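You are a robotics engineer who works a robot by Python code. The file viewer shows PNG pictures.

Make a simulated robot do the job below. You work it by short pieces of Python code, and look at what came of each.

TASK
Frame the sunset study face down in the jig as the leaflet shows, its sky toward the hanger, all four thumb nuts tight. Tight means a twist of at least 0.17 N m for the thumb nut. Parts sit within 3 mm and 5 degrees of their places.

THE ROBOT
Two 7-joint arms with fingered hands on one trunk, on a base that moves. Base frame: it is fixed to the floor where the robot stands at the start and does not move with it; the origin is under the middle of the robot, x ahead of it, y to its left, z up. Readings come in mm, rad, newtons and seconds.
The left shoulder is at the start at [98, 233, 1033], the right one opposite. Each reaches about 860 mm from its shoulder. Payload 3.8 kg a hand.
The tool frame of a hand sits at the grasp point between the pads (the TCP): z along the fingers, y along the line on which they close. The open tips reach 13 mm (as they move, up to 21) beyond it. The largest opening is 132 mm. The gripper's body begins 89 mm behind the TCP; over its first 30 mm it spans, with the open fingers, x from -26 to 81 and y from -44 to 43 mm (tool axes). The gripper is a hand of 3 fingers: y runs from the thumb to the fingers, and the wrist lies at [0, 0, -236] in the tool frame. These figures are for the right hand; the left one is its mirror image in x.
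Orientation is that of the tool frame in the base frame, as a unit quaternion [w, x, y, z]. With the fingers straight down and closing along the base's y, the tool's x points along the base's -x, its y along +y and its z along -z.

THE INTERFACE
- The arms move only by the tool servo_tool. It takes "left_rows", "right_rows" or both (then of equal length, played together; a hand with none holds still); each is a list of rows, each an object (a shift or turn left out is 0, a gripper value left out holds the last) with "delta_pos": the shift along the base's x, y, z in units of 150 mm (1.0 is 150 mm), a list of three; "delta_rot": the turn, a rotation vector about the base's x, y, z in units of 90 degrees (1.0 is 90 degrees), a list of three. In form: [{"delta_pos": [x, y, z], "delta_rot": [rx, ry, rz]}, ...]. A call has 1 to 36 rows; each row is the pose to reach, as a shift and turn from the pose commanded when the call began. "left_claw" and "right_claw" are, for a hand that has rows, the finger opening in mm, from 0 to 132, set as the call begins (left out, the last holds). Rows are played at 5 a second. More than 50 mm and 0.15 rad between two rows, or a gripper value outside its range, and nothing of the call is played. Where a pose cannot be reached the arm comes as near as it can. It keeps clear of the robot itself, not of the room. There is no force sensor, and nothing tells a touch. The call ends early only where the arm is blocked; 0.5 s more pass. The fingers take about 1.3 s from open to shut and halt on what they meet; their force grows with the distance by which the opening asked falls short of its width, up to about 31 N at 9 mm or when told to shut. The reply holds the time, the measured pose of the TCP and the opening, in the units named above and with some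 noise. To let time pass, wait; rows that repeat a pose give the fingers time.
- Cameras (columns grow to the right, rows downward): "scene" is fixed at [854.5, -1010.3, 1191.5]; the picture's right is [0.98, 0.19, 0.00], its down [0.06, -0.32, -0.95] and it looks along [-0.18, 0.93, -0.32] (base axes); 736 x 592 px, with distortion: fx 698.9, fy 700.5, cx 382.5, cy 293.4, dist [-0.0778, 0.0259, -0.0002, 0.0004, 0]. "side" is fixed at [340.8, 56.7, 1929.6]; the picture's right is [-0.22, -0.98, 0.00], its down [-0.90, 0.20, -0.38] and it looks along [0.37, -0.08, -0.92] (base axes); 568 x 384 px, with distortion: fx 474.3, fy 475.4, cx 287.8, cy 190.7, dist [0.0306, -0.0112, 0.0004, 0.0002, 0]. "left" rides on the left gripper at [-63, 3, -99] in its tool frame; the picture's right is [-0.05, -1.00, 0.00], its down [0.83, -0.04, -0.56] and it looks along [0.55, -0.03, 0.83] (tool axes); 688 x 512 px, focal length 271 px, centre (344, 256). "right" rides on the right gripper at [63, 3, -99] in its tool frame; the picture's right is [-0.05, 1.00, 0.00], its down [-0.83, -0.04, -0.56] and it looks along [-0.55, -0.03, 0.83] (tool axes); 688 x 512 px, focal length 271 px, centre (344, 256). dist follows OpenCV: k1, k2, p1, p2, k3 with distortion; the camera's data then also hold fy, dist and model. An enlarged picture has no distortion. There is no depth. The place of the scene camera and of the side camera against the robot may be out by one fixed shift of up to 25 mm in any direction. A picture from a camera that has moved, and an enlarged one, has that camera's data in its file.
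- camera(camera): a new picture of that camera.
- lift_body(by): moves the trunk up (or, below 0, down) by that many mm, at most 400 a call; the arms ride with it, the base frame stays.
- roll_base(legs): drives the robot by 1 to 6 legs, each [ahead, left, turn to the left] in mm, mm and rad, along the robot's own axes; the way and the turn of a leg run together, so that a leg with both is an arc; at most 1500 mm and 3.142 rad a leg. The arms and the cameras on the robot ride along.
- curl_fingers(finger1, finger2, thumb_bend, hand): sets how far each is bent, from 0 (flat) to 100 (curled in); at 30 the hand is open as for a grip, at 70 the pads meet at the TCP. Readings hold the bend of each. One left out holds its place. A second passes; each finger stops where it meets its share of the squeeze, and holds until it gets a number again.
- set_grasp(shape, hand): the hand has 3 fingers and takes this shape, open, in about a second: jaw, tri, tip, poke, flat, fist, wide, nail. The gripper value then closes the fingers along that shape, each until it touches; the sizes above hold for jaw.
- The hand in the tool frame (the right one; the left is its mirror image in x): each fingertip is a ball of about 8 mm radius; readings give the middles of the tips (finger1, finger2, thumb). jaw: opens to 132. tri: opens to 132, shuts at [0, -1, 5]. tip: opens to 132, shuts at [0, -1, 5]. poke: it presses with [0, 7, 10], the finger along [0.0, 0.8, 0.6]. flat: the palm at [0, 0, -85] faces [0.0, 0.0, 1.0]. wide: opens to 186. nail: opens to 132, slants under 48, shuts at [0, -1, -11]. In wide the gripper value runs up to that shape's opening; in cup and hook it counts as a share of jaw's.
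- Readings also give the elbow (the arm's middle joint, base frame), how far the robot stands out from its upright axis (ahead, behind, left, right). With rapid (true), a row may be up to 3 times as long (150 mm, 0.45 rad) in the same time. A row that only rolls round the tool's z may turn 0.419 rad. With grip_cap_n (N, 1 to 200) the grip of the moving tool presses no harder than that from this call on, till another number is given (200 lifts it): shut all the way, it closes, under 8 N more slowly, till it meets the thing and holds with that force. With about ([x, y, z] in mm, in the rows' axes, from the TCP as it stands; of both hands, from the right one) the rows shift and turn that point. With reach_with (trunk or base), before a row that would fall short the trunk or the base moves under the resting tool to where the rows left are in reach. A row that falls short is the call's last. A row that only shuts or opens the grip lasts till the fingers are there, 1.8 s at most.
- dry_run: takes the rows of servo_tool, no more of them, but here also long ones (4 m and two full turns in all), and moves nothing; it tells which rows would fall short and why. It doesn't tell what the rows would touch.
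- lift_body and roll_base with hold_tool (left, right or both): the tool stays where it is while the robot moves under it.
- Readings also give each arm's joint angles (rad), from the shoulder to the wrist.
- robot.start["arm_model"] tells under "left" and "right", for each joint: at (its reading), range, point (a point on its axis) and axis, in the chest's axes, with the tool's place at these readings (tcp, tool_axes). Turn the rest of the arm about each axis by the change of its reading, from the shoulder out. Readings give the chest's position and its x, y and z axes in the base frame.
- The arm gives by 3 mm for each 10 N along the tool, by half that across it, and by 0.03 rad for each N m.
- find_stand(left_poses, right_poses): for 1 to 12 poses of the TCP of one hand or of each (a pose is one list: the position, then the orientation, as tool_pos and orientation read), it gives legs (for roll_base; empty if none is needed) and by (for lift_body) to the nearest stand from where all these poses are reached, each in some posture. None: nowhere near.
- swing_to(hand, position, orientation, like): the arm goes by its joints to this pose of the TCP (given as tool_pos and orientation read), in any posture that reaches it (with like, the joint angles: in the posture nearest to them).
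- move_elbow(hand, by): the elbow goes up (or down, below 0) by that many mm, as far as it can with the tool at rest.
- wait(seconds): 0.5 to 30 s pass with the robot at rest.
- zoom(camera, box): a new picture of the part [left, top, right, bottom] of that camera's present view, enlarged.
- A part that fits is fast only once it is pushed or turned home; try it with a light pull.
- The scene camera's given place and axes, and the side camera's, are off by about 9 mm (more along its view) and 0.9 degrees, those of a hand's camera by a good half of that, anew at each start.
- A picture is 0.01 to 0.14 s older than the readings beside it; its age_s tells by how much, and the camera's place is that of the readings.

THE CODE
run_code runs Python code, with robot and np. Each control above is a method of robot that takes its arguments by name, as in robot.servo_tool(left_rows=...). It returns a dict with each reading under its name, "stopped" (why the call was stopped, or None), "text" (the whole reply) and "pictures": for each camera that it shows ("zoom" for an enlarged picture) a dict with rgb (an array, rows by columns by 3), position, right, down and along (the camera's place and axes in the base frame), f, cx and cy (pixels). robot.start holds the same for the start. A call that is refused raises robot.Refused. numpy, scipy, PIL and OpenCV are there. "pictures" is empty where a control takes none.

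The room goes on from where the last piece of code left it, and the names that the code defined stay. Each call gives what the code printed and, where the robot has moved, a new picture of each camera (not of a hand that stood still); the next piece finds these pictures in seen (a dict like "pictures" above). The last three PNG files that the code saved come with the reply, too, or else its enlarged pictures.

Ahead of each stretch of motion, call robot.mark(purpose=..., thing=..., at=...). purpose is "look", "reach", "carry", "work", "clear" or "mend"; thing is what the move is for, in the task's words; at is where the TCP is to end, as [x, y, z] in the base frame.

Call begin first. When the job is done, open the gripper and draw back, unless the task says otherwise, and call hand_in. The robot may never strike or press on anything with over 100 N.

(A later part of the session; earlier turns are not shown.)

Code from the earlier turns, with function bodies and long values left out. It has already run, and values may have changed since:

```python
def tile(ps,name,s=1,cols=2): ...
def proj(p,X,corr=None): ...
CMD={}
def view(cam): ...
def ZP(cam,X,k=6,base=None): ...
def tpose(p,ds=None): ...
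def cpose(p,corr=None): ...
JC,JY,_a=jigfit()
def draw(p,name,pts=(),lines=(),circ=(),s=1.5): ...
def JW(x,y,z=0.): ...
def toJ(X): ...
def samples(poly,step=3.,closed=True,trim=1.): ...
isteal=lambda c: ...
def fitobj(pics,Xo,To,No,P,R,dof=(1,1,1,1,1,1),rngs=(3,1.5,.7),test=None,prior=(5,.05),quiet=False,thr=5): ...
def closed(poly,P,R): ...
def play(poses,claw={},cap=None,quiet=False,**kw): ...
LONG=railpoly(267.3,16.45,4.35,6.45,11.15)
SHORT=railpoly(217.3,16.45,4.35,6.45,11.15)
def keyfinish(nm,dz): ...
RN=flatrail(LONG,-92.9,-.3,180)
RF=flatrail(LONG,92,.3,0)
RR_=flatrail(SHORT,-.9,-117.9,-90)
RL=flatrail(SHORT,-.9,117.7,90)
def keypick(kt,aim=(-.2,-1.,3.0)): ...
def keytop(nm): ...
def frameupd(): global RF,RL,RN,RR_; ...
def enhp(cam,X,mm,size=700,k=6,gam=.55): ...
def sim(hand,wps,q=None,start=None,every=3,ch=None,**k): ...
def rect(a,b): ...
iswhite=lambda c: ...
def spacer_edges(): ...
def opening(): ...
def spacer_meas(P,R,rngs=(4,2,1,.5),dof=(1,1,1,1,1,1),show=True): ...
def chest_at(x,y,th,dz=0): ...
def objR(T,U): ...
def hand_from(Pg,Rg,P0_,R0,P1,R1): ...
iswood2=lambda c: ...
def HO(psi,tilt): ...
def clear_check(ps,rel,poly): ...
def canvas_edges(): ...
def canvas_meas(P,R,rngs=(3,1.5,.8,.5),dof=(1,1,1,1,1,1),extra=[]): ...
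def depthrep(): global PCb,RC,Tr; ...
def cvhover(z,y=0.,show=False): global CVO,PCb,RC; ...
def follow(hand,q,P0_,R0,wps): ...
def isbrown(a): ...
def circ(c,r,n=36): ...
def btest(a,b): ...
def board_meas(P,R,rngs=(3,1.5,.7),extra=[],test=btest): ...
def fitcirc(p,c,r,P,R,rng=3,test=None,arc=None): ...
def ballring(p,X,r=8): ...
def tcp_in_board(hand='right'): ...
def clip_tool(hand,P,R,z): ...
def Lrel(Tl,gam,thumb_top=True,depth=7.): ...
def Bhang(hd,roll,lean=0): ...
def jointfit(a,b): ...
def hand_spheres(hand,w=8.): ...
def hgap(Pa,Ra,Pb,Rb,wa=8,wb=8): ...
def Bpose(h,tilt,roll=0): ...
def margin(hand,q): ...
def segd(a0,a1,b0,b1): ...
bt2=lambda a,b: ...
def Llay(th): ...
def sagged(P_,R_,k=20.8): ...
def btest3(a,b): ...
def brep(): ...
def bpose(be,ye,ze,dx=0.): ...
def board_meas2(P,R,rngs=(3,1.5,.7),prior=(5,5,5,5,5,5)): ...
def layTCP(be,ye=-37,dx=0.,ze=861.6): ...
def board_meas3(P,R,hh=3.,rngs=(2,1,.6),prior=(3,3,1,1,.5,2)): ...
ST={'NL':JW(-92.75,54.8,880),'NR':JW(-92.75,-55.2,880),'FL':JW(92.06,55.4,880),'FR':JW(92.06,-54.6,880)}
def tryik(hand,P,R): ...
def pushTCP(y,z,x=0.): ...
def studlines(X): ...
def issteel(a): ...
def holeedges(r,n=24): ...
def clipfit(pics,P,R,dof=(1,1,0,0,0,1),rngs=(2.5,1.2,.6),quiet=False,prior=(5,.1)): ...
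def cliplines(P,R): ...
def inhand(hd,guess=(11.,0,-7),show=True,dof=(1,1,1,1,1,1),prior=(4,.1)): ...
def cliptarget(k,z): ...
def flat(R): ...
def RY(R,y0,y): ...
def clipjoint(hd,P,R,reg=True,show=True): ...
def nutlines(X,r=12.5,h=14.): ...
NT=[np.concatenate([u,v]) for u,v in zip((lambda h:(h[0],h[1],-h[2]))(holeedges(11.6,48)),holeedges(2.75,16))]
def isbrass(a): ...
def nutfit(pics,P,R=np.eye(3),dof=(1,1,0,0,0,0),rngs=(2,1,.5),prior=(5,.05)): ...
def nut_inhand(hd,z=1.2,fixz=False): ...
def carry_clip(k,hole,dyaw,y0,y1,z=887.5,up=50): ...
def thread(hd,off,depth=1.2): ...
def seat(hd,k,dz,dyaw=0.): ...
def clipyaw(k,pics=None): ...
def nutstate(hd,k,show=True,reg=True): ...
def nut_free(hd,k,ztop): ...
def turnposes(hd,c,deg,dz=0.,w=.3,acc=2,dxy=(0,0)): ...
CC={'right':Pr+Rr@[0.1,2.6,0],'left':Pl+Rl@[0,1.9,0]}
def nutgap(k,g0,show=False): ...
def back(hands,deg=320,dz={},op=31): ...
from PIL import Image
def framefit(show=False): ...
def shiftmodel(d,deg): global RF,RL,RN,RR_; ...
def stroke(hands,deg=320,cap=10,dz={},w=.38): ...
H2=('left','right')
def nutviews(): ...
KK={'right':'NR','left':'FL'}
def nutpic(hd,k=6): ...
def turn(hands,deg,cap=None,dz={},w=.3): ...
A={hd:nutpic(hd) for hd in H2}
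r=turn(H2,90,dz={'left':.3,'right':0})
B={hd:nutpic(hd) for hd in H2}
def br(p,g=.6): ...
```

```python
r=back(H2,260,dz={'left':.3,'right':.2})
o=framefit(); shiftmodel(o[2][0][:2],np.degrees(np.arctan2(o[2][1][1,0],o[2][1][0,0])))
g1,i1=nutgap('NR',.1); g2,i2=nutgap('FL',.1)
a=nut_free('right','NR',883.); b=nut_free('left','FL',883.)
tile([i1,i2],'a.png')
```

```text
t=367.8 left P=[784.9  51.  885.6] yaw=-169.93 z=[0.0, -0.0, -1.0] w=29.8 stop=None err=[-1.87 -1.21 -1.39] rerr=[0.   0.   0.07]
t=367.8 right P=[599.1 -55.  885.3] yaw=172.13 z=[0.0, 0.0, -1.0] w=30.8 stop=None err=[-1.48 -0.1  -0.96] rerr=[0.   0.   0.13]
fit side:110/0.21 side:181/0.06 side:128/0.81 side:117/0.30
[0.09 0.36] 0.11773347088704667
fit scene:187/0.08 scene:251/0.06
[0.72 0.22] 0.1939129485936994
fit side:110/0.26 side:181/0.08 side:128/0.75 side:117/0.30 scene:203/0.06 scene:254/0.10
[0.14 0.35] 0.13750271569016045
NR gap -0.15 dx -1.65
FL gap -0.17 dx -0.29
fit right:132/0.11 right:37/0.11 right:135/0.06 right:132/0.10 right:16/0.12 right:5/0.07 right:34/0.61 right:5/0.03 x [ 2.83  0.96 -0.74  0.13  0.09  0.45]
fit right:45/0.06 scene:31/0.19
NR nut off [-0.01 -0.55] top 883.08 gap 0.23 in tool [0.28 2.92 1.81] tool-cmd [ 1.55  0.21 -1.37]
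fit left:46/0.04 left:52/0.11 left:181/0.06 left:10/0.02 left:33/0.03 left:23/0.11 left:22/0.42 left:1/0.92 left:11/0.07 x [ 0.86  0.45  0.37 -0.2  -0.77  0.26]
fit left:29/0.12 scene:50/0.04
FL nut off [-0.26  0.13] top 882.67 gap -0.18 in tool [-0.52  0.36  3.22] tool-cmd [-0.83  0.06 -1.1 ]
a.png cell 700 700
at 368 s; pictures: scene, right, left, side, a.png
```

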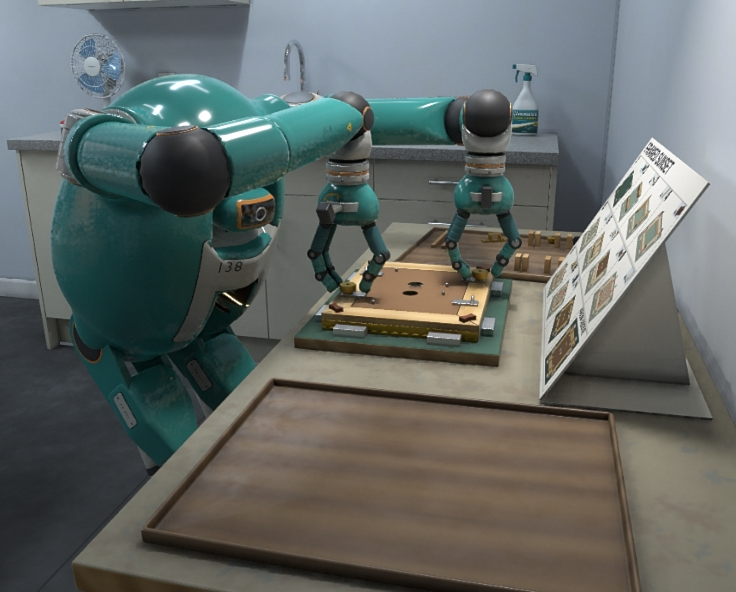

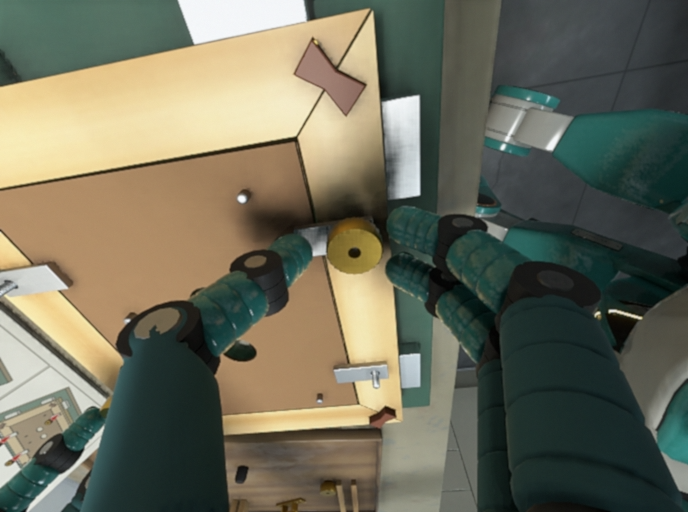

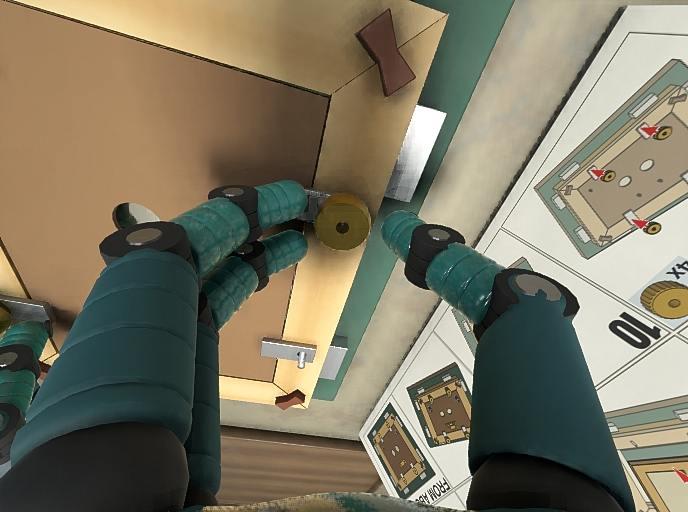

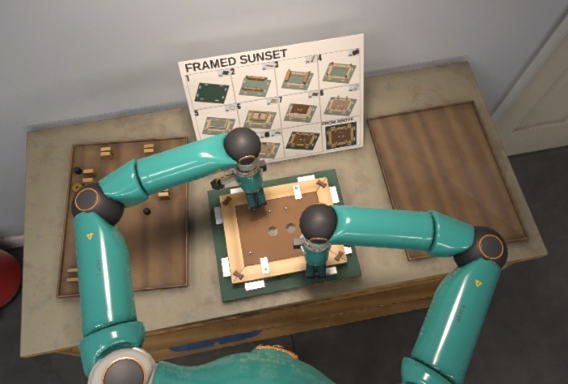

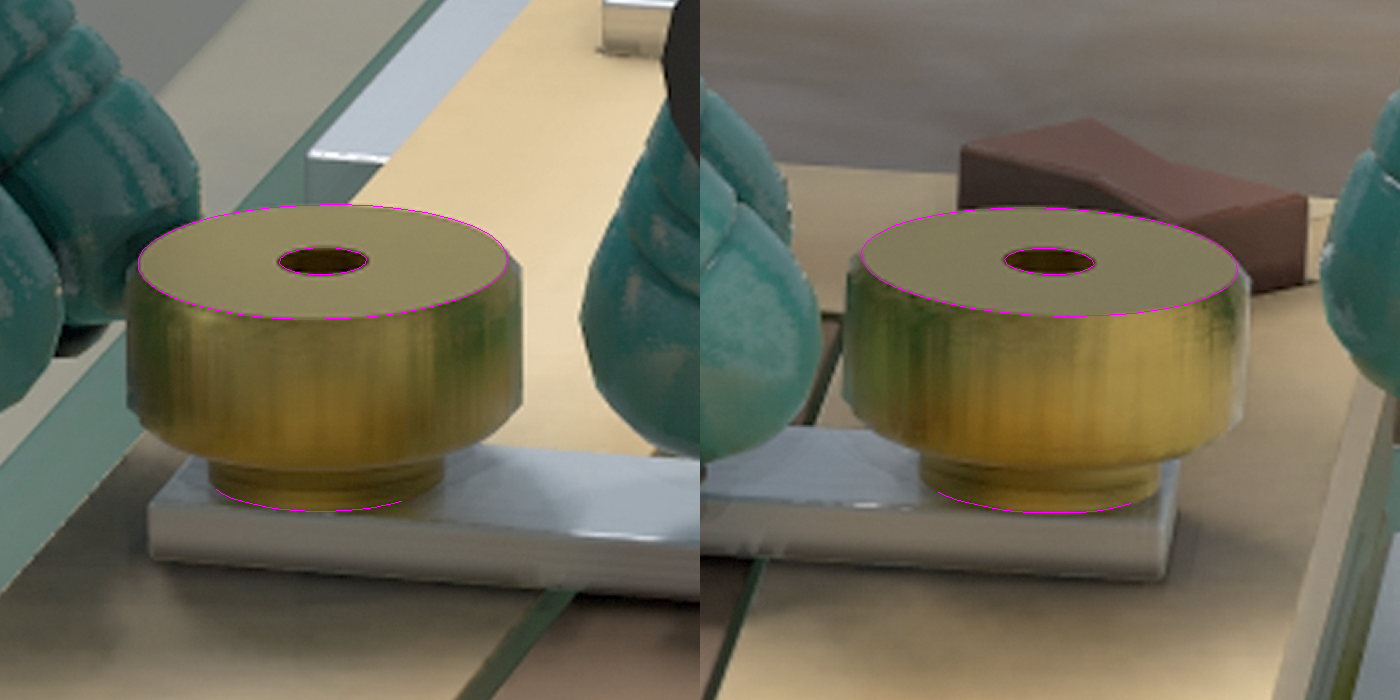

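```python
def rail_edges(poly,P,R):
    out=[]
    for i in (0,2,3,4,6,8,9,10):
        X,T=samples(poly[[i,(i+1)%12]],3. if i in(0,6) else 1.2,False,1.); out.append((X,T,np.cross([0,0,1.],T)))
    return [np.vstack([o[k] for o in out]) for k in range(3)]
def railsfit(update=False):
    global RN,RF,RR_,RL
    pics=[ZP('side',JW(a,b,864.85),6) for a,b in((-90,-110),(-90,110),(90,-110),(90,110))]
    ps2=[ZP('scene',JW(a,b,864.85),6) for a,b in((-70,-110),(70,-110),(-70,110),(70,110))]
    res=[]
    for nm,poly,(P,R) in (('N',LONG,RN),('F',LONG,RF),('R',SHORT,RR_),('L',SHORT,RL)):
        e=rail_edges(poly,P,R)
        P1,R1=fitobj(pics+ps2,*e,P,R,dof=(1,1,0,0,0,1),rngs=(2.5,1.2,.6),test=lambda a,b:iswood2(a) and not isteal(b) and a.sum()>b.sum(),prior=(3,.05),thr=4)
        print(nm,'d',(P1-P)[:2],'jig',toJ(P1)[:2],'yaw',round((np.degrees(np.arctan2(R1[1,0],R1[0,0]))-JY+45)%90-45,2)); res.append((P1,R1))
    if update: RN,RF,RR_,RL=res
    L=[closed(poly,P,R) for poly,(P,R) in zip((LONG,LONG,SHORT,SHORT),res)]
    return res,[draw(p,None,lines=L,s=1) for p in pics+ps2]
res,ims=railsfit()
tile(ims[:4],'a.png'); tile(ims[4:],'b.png')
```

```text
fit side:71/0.07 side:100/0.03 scene:75/0.09 scene:70/0.03
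N d [-1.07 -0.86] jig [-92.85  -0.27] yaw -0.01
fit side:84/0.09 side:63/0.12 scene:131/0.06 scene:116/0.02
F d [-0.12 -0.94] jig [92.91  1.31] yaw 0.0
fit side:39/0.15 side:43/0.10 scene:94/0.02 scene:92/0.03 scene:65/0.03 scene:25/0.01
R d [-1.11 -1.07] jig [   0.05 -117.71] yaw 0.29
fit side:81/0.07 side:70/0.05 scene:34/0.02 scene:28/0.01 scene:72/0.01 scene:61/0.03
L d [-0.15 -0.96] jig [ -0.12 117.95] yaw 0.09
a.png cell 568 383
b.png cell 736 589
at 368 s; pictures: a.png, b.png
```

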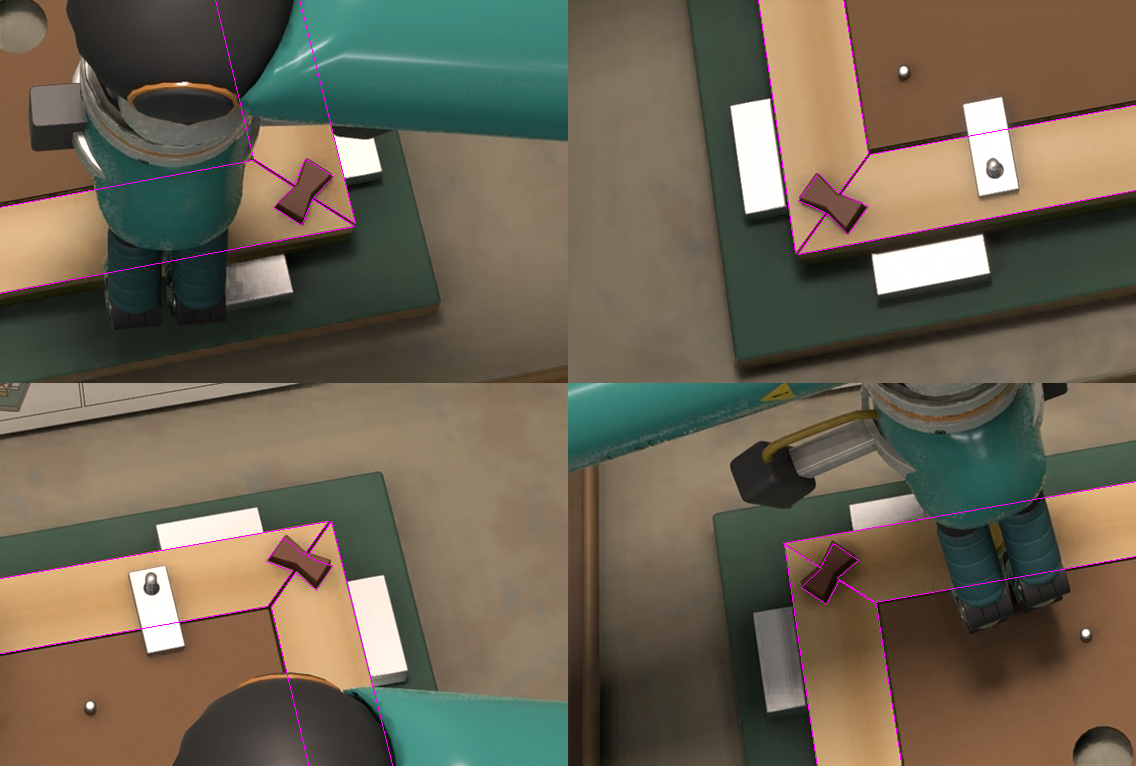

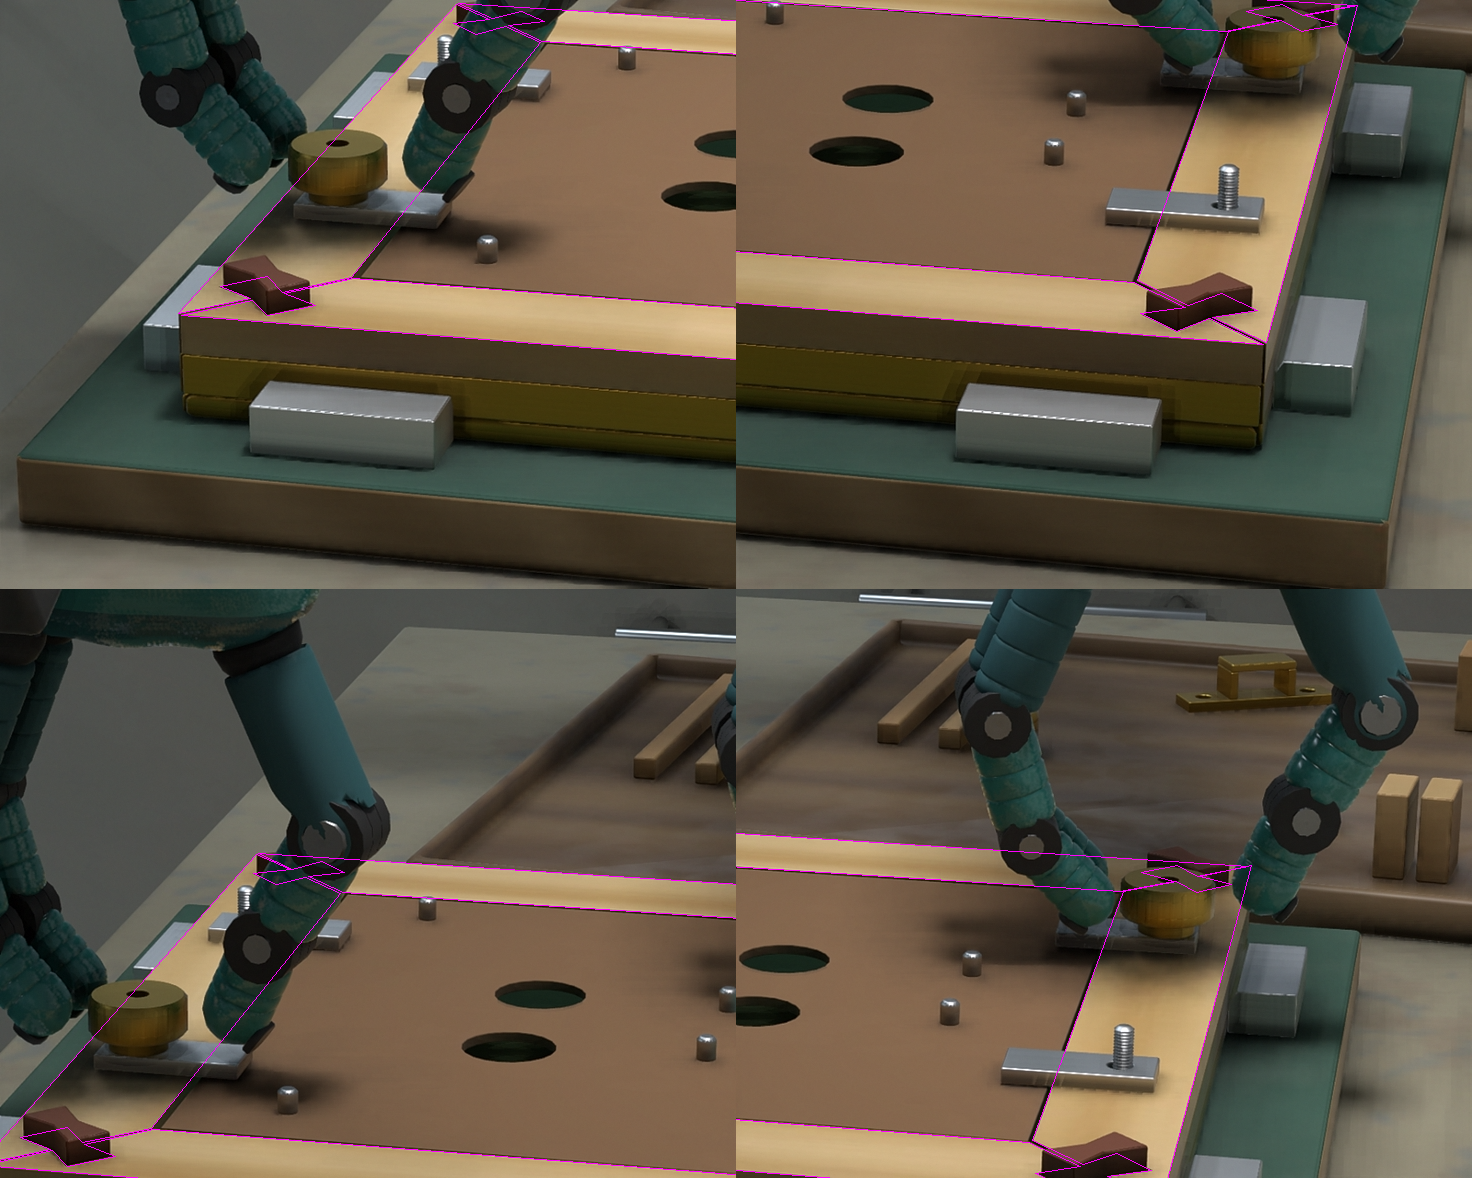

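```python
SOFF={k:(ST[k]-(RN if k[0]=='N' else RF)[0])@(RN if k[0]=='N' else RF)[1] for k in ST}; print(SOFF)
def setrails(res):
    global RN,RF,RR_,RL
    RN,RF,RR_,RL=res
    for k in ST: P,R=(RN if k[0]=='N' else RF); ST[k]=P+R@SOFF[k]
    print({k:v.round(2) for k,v in ST.items()})
setrails(res)
a=nut_free('right','NR',883.); b=nut_free('left','FL',883.)
for k in('NR','FL'): g1,i1=nutgap(k,.1)
print(CC)
```

```text
{'NL': array([ -0.4 , -55.03,  14.35]), 'NR': array([-0.49, 54.97, 14.35]), 'FL': array([-0.27, 55.02, 14.35]), 'FR': array([  0.03, -54.98,  14.35])}
{'NL': array([600.77,  55.08, 879.2 ]), 'NR': array([597.85, -54.88, 879.2 ]), 'FL': array([785.82,  51.63, 879.2 ]), 'FR': array([783.14, -58.34, 879.2 ])}
fit right:131/0.06 right:37/0.05 right:135/0.06 right:131/0.15 right:17/0.01 right:5/0.09 right:34/0.05 right:34/0.05 right:17/0.13 x [ 1.48  0.32 -0.22 -0.12  0.02 -0.01]
fit right:46/0.05 scene:52/0.04
NR nut off [ 0.02 -0.01] top 883.03 gap 0.18 in tool [-0.04  2.94  2.37] tool-cmd [ 0.2  -0.43 -0.86]
fit left:46/0.02 left:43/0.05 left:178/0.05 left:10/0.02 left:33/0.04 left:32/0.13 left:20/0.04 left:1/0.19 left:18/0.14 x [ 0.93 -0.74  0.64 -0.03 -0.38  0.02]
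fit left:29/0.11 scene:50/0.04
FL nut off [-0.23 -0.07] top 883.02 gap 0.17 in tool [-0.56  0.35  3.14] tool-cmd [-0.76 -1.13 -0.82]
NR gap 0.14 dx -0.08
FL gap 0.12 dx -0.28
{'right': array([597.99, -54.63, 887.66]), 'left': array([784.9 ,  51.88, 886.79])}
at 368 s; pictures: 2308_zoom.png, 2310_zoom.png, 2312_zoom.png
```

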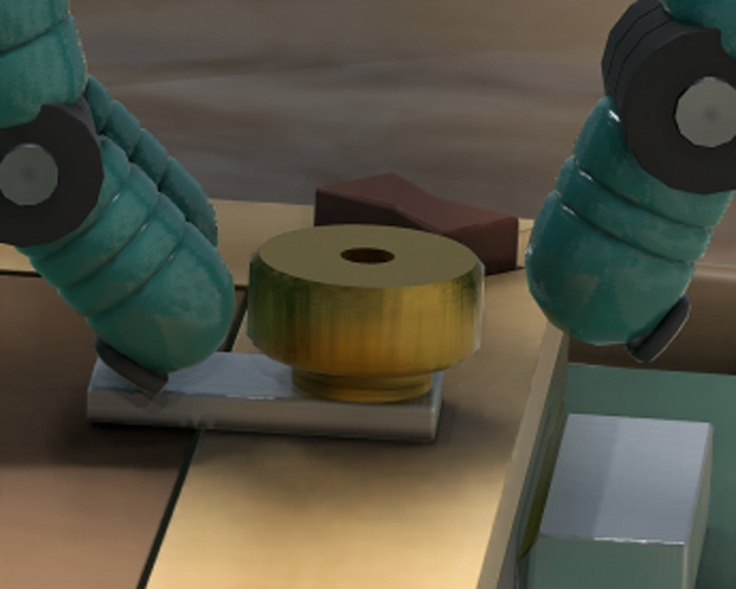

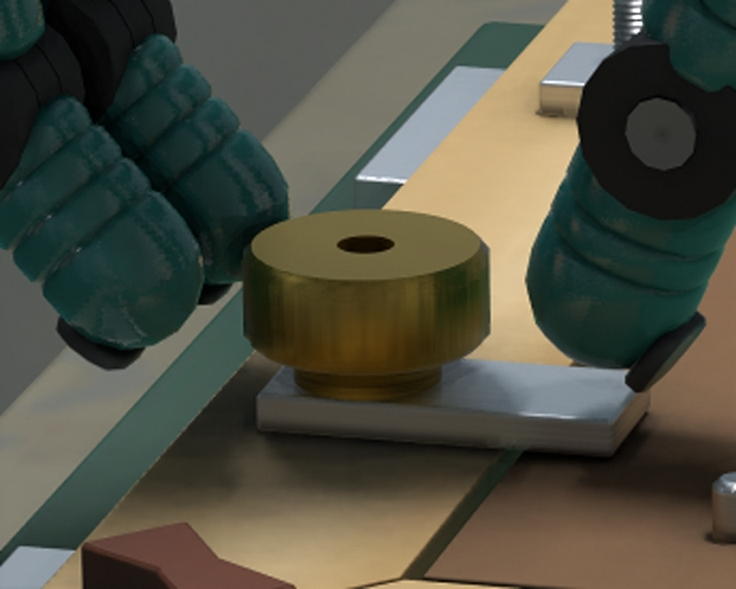

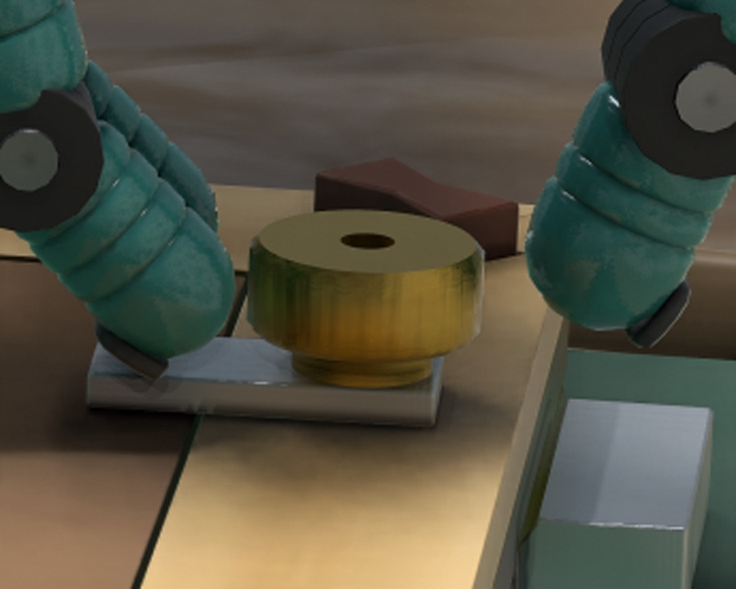

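```python
def stroke2(hands,deg,cap,shift={},dz={},w=.25):
    ps={}
    for hd in hands:
        P_,R_=CMD[hd]; P1=P_+np.array(shift.get(hd,[0,0,0.])); old=CMD[hd]; CMD[hd]=(P1,R_)
        ps[hd]=[CMD[hd]]*3+turnposes(hd,CC[hd],-deg,dz.get(hd,0.),w=w,acc=1.5); CMD[hd]=old
    return play(ps,{hd:0 for hd in hands},cap)
CC['left']=np.array([786.1,52.5,0]); Pl,Rl=CMD['left']; tgt=CC['left']-Rl@[0,1.8,0]; sh=tgt-Pl; sh[2]=-.2; print(sh)
robot.mark(purpose='work',thing='thumb nuts',at=[float(v) for v in CMD['left'][0]])
r=stroke2(H2,112,16,shift={'left':sh})
print(r['left_fingertips'],r['right_fingertips'],r['left_joint angles'],r['right_joint angles'])
A={hd:nutpic(hd) for hd in H2}
tile([br(A['left']),br(A['right'])],'b.png')
tile(nutviews(),'a.png')
```

```text
[ 1.1  0.6 -0.2]
t=371.2 left P=[783.6  49.5 886.1] yaw=78.07 z=[0.002, -0.002, -1.0] w=13.8 stop=None err=[-2.13 -1.24 -0.69] rerr=[-0.13 -0.1   0.07]
t=371.2 right P=[596.6 -56.7 884.9] yaw=60.20 z=[0.003, 0.003, -1.0] w=17.4 stop=None err=[-0.17  0.23 -1.36] rerr=[ 0.19 -0.17  0.2 ]
[[-11.3, 15.4, 5.3], [12.0, 15.6, 6.0], [-0.4, -15.8, 3.3]] [[11.9, 15.6, 3.9], [-12.5, 15.2, 5.2], [0.4, -16.3, 3.5]] [1.866, 0.906, -1.117, 1.651, -1.559, 1.693, -0.278] [1.927, 0.916, -1.178, 2.136, 1.67, -1.628, 0.258]
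b.png cell 688 512
a.png cell 688 650
at 371 s; pictures: scene, right, left, side, b.png, a.png
```

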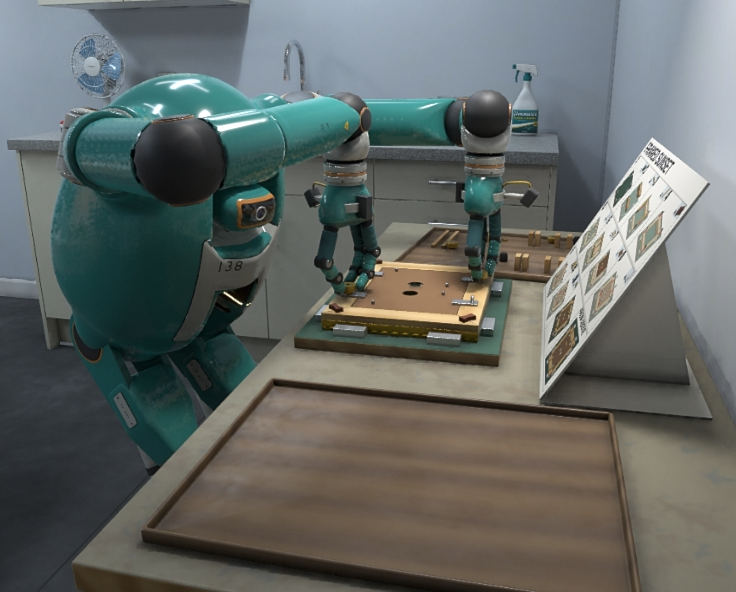

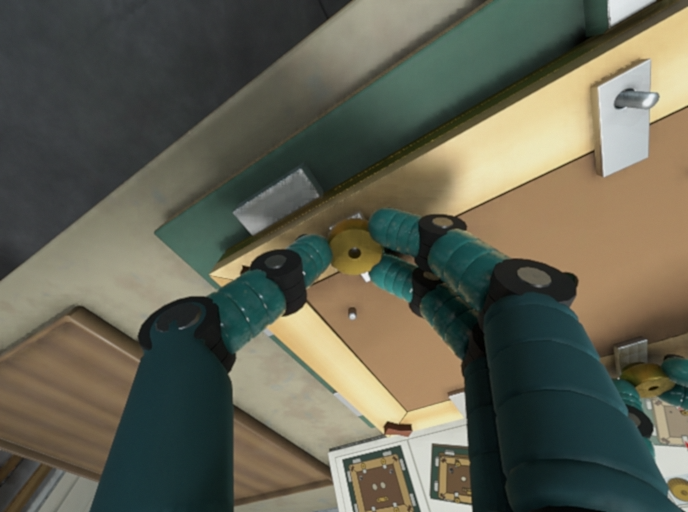

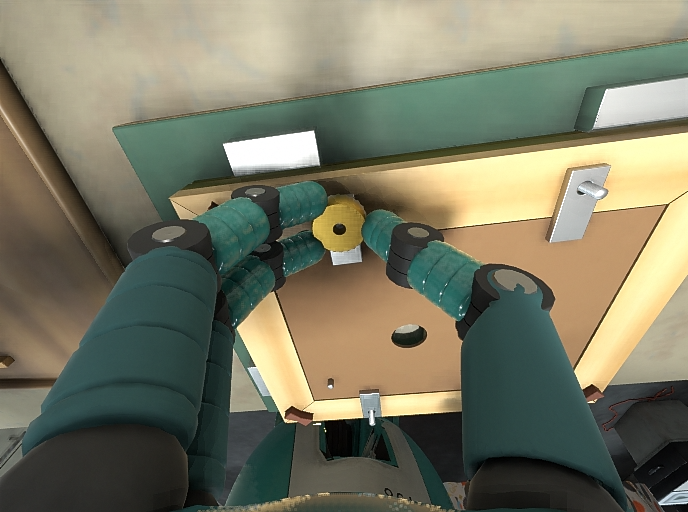

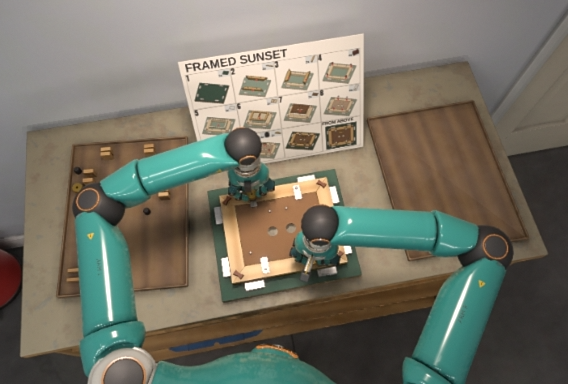

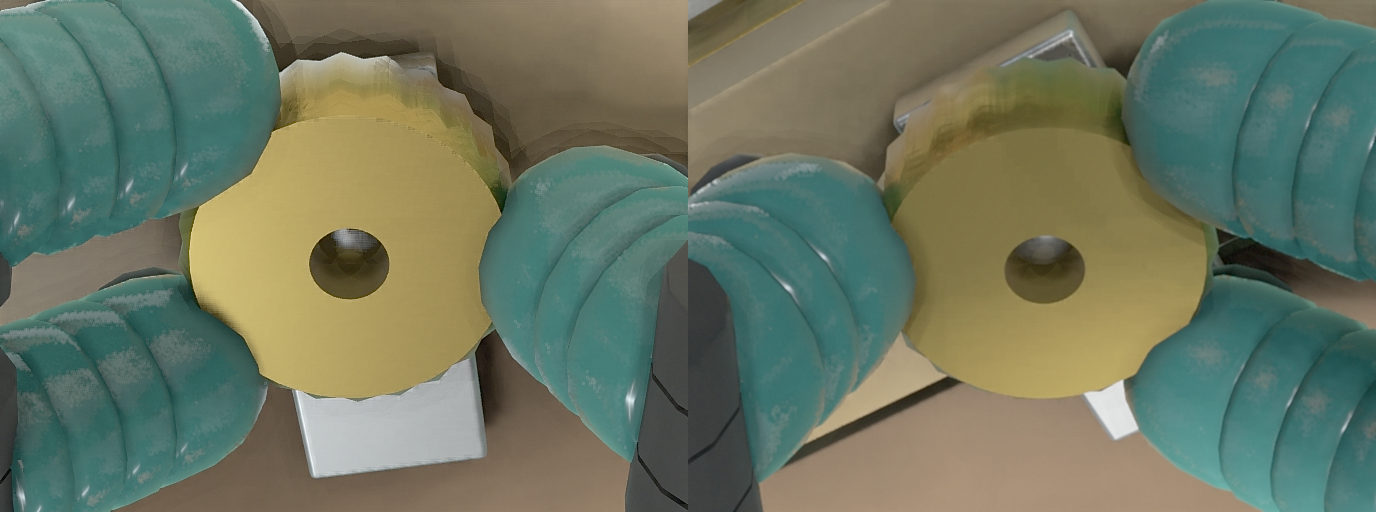

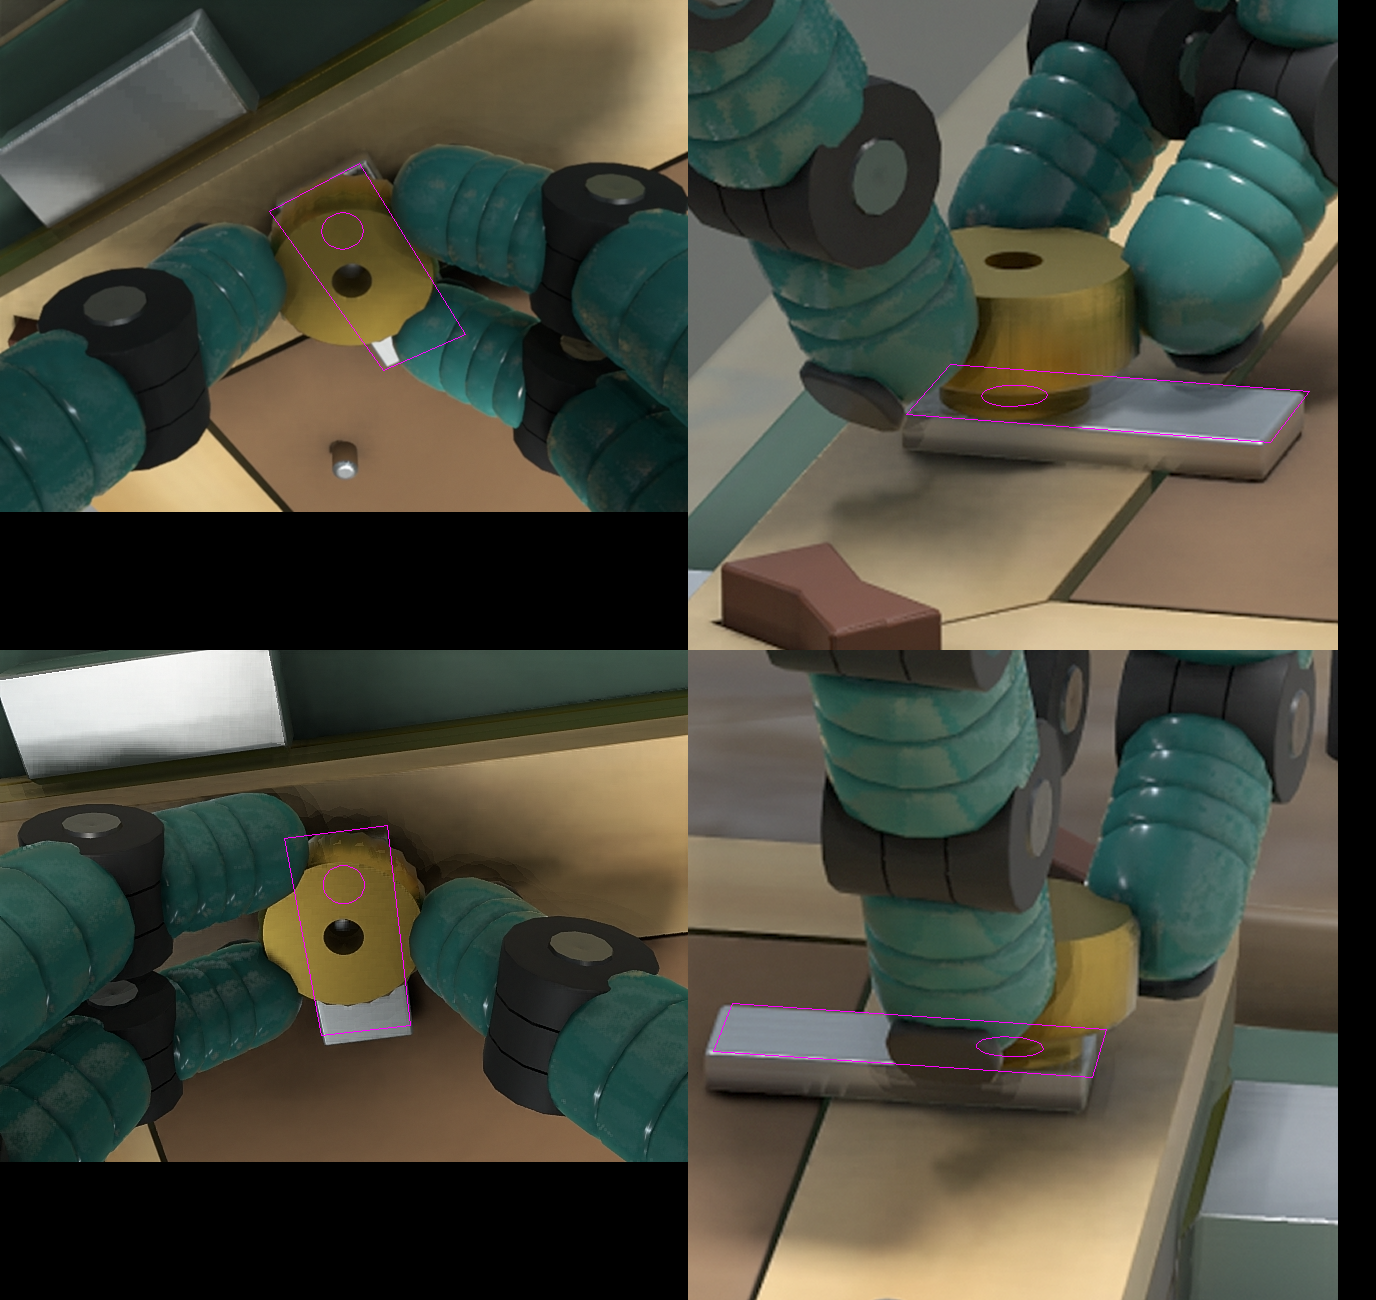

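```python
r=turn(H2,37.5)
print(r['left_fingertips'],r['right_fingertips'],r['left_joint angles'],r['right_joint angles'])
B={hd:nutpic(hd) for hd in H2}
tile([br(A['left']),br(B['left']),br(A['right']),br(B['right'])],'b.png')
tile(nutviews(),'a.png')
```

```text
t=372.5 left P=[782.2  49.7 885.1] yaw=40.46 z=[0.004, -0.002, -1.0] w=13.8 stop=None err=[-2.53 -1.63 -1.69] rerr=[-0.1  -0.21 -0.04]
t=372.5 right P=[594.9 -57.4 885.4] yaw=22.84 z=[0.0, 0.0, -1.0] w=16.9 stop=None err=[-0.72 -1.68 -0.86] rerr=[0.   0.   0.34]
[[-11.3, 15.4, 5.3], [11.6, 14.7, 6.8], [-0.4, -15.8, 3.3]] [[11.9, 15.6, 3.9], [-12.5, 15.2, 5.2], [0.4, -16.3, 3.5]] [1.866, 0.911, -1.107, 1.663, -1.562, 1.702, -0.925] [1.963, 0.927, -1.206, 2.143, 1.688, -1.606, 0.916]
b.png cell 688 512
a.png cell 688 650
at 372 s; pictures: scene, right, left, side, b.png, a.png
```

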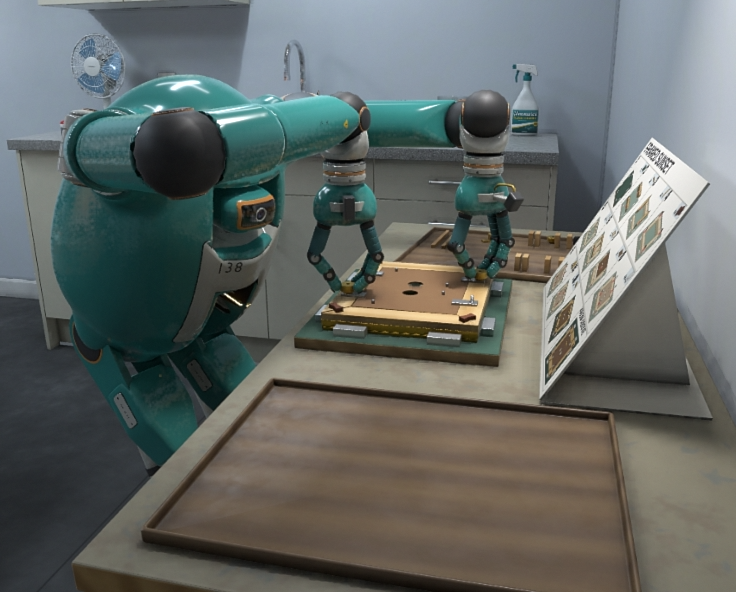

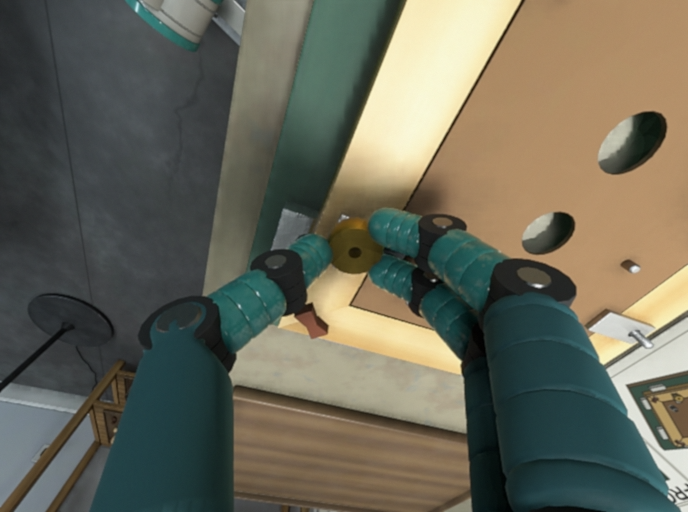

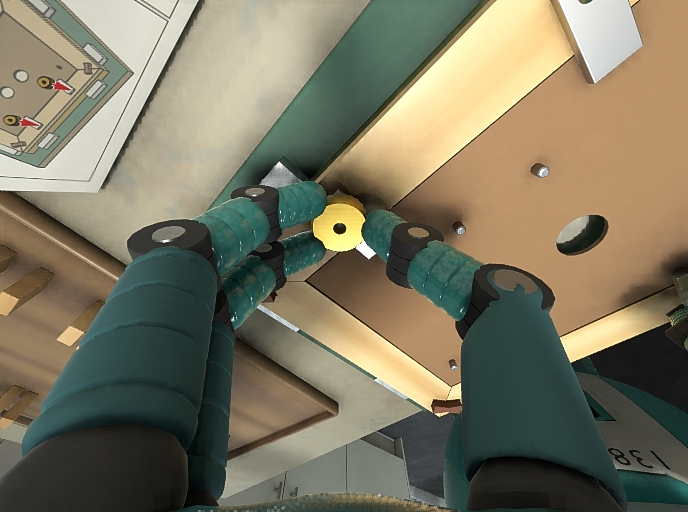

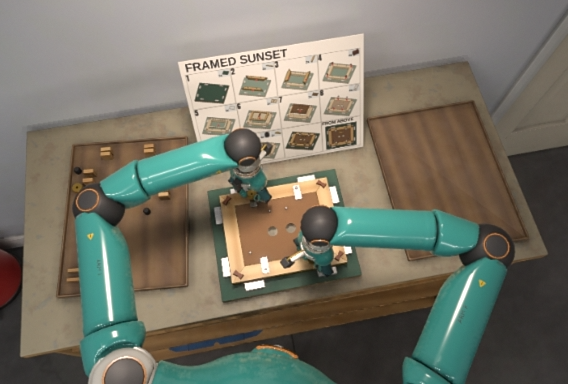

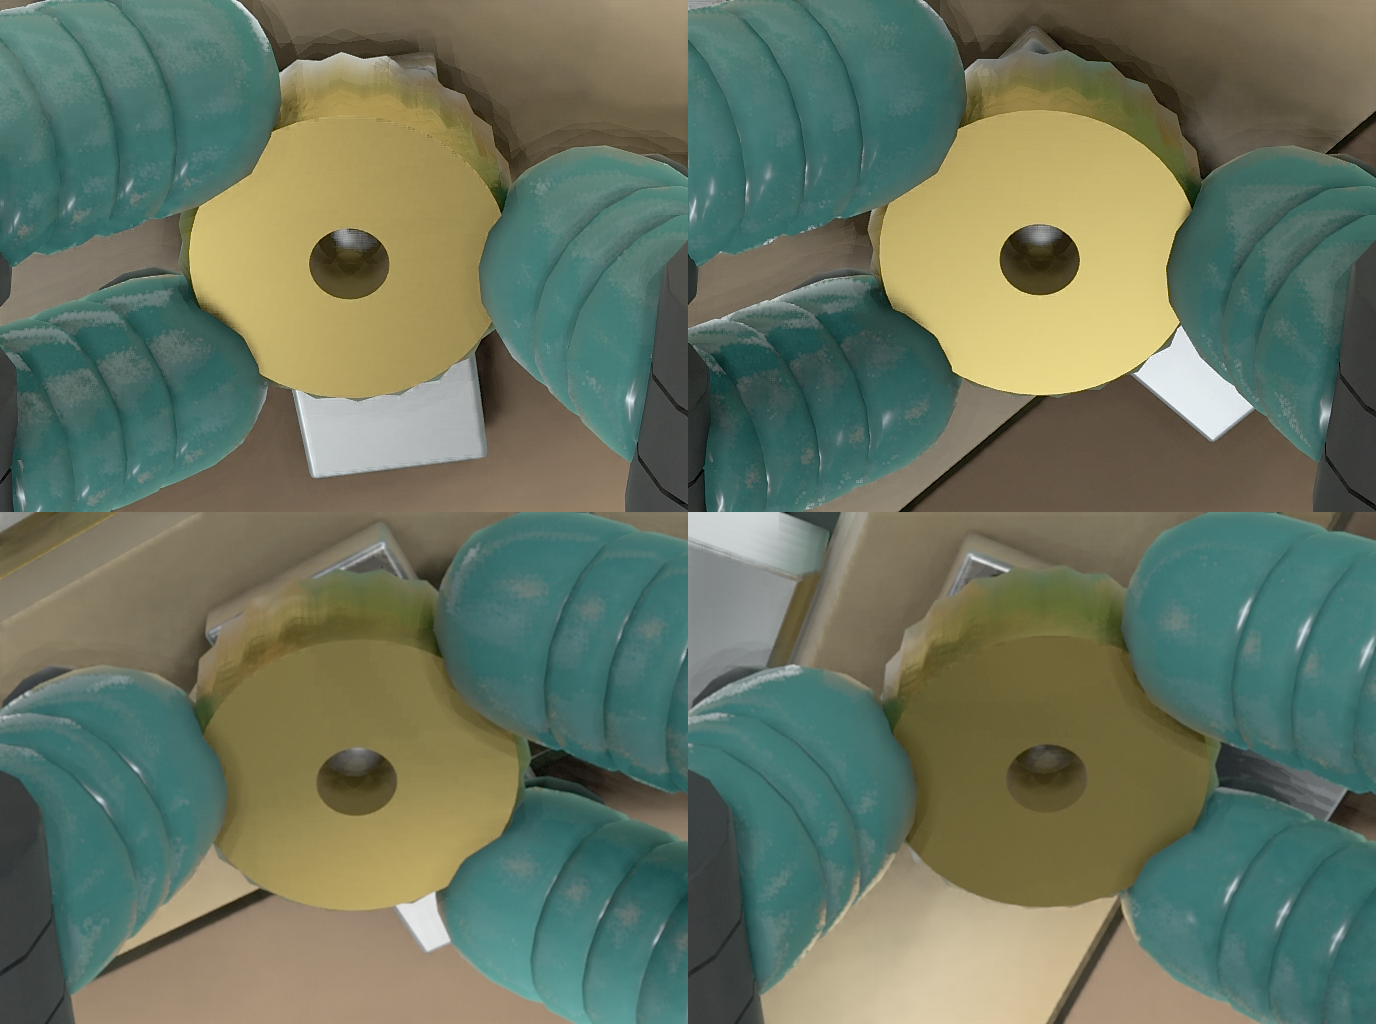

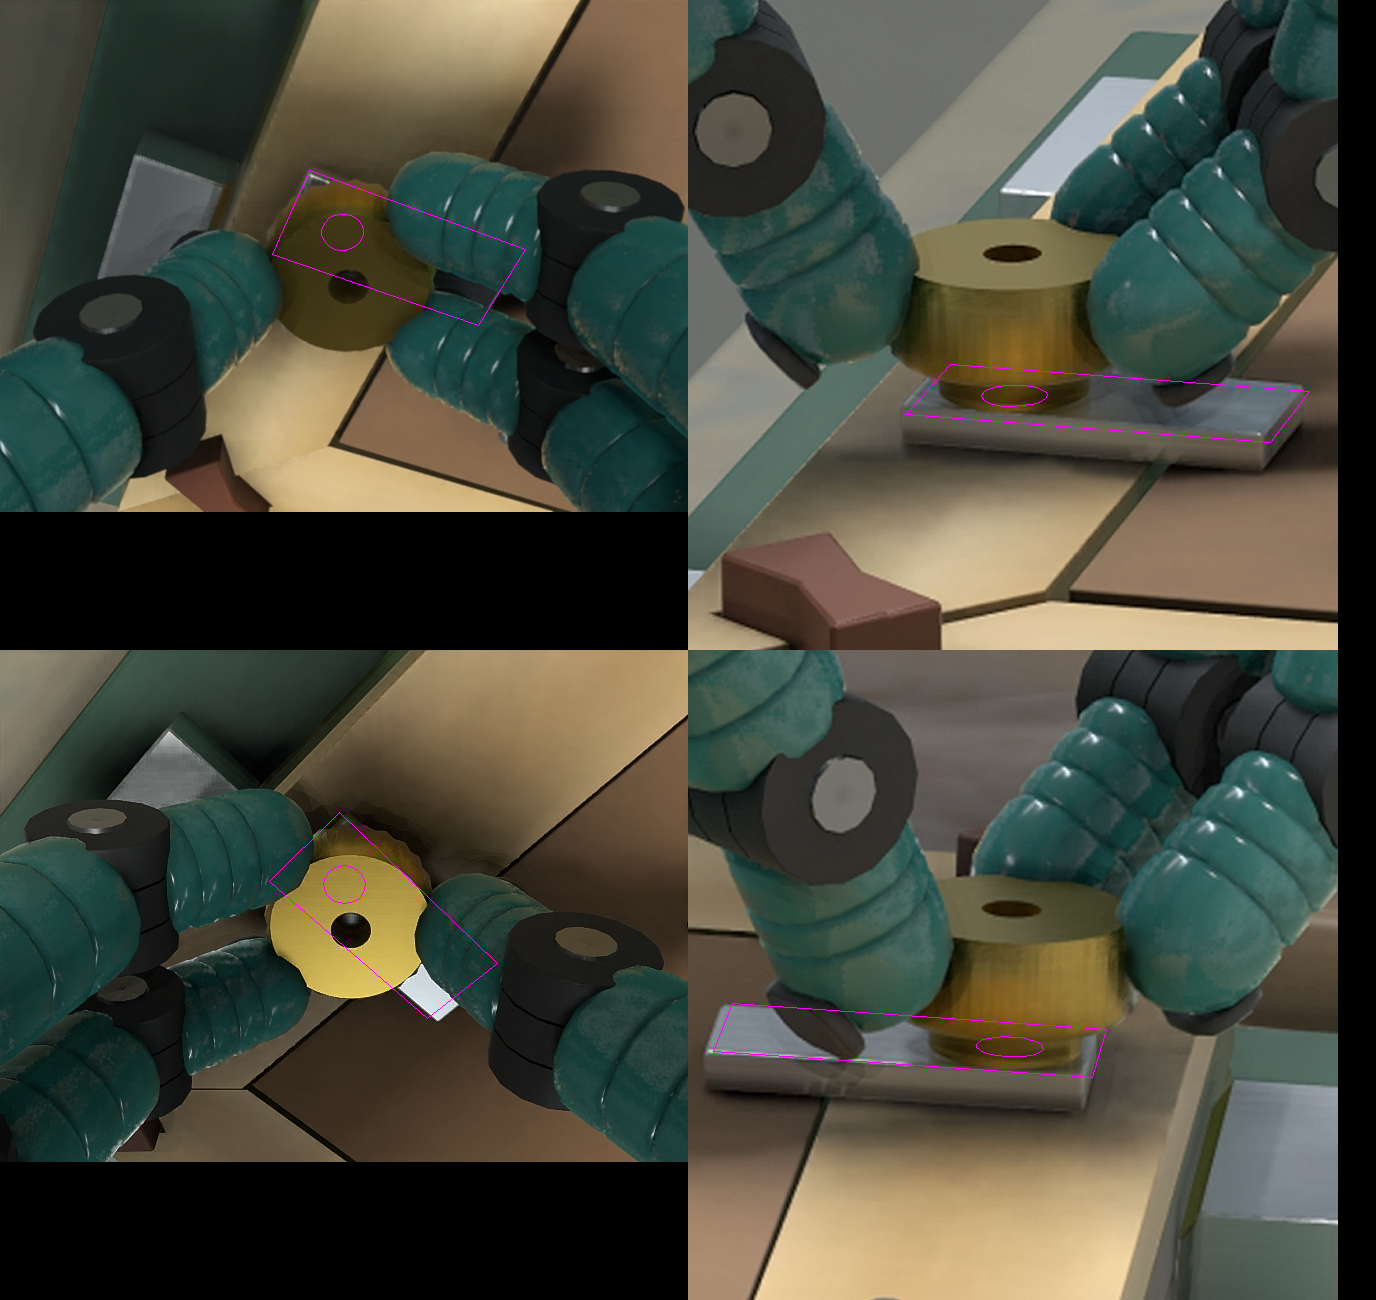

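```python
from scipy.ndimage import map_coordinates
def ribphase(p,ret=False,N=24):
    Pq,Rq=tpose(p); P0=Pq+Rq@[0,1.8,2.6]; R0=Rq@np.diag([1,-1,-1.])
    P_,R_=fitobj([p],*NT,P0,R0,dof=(1,1,1,0,0,0),rngs=(3,1.5,.7,.4),test=lambda a,b:isbrass(a) and a.sum()>b.sum()+12,prior=(4,.05),thr=3,quiet=True)
    c=cpose(p)[0]; d=(c-P_)@R_; a0=np.arctan2(d[1],d[0])
    sg=1 if p['cam']=='left' else -1
    th=a0+np.radians(np.arange(-50,50.1,.25)); rs=np.arange(10.5,14.01,.05)
    G=np.stack([np.outer(rs,np.cos(th)),np.outer(rs,np.sin(th)),np.full((len(rs),len(th)),-9.3)],-1)
    uv=proj(p,P_+G.reshape(-1,3)@R_.T); im=np.stack([map_coordinates(p['rgb'][...,k].astype(float),[uv[:,1],uv[:,0]],order=1) for k in range(3)],-1).reshape(len(rs),len(th),3)
    return im,th,rs,(P_-Pq)@Rq
ims=[]
for hd in H2:
    for p in(A[hd],B[hd]):
        im,th,rs,t=ribphase(p); print(hd,t.round(2),np.degrees(th[[0,-1]]).round(1))
        x=(255*(im[::-1]/255)**.6).astype(np.uint8); ims.append(np.array(Image.fromarray(x).resize((1203,213))))
Image.fromarray(np.vstack(ims)).save('a.png')
```

```text
left [0.46 1.66 3.56] [-229.1 -129.1]
left [0.01 1.51 3.4 ] [-229. -129.]
right [-0.26  2.9   2.48] [-48.7  51.3]
right [0.62 3.01 1.59] [-48.6  51.4]
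at 372 s; pictures: a.png
```

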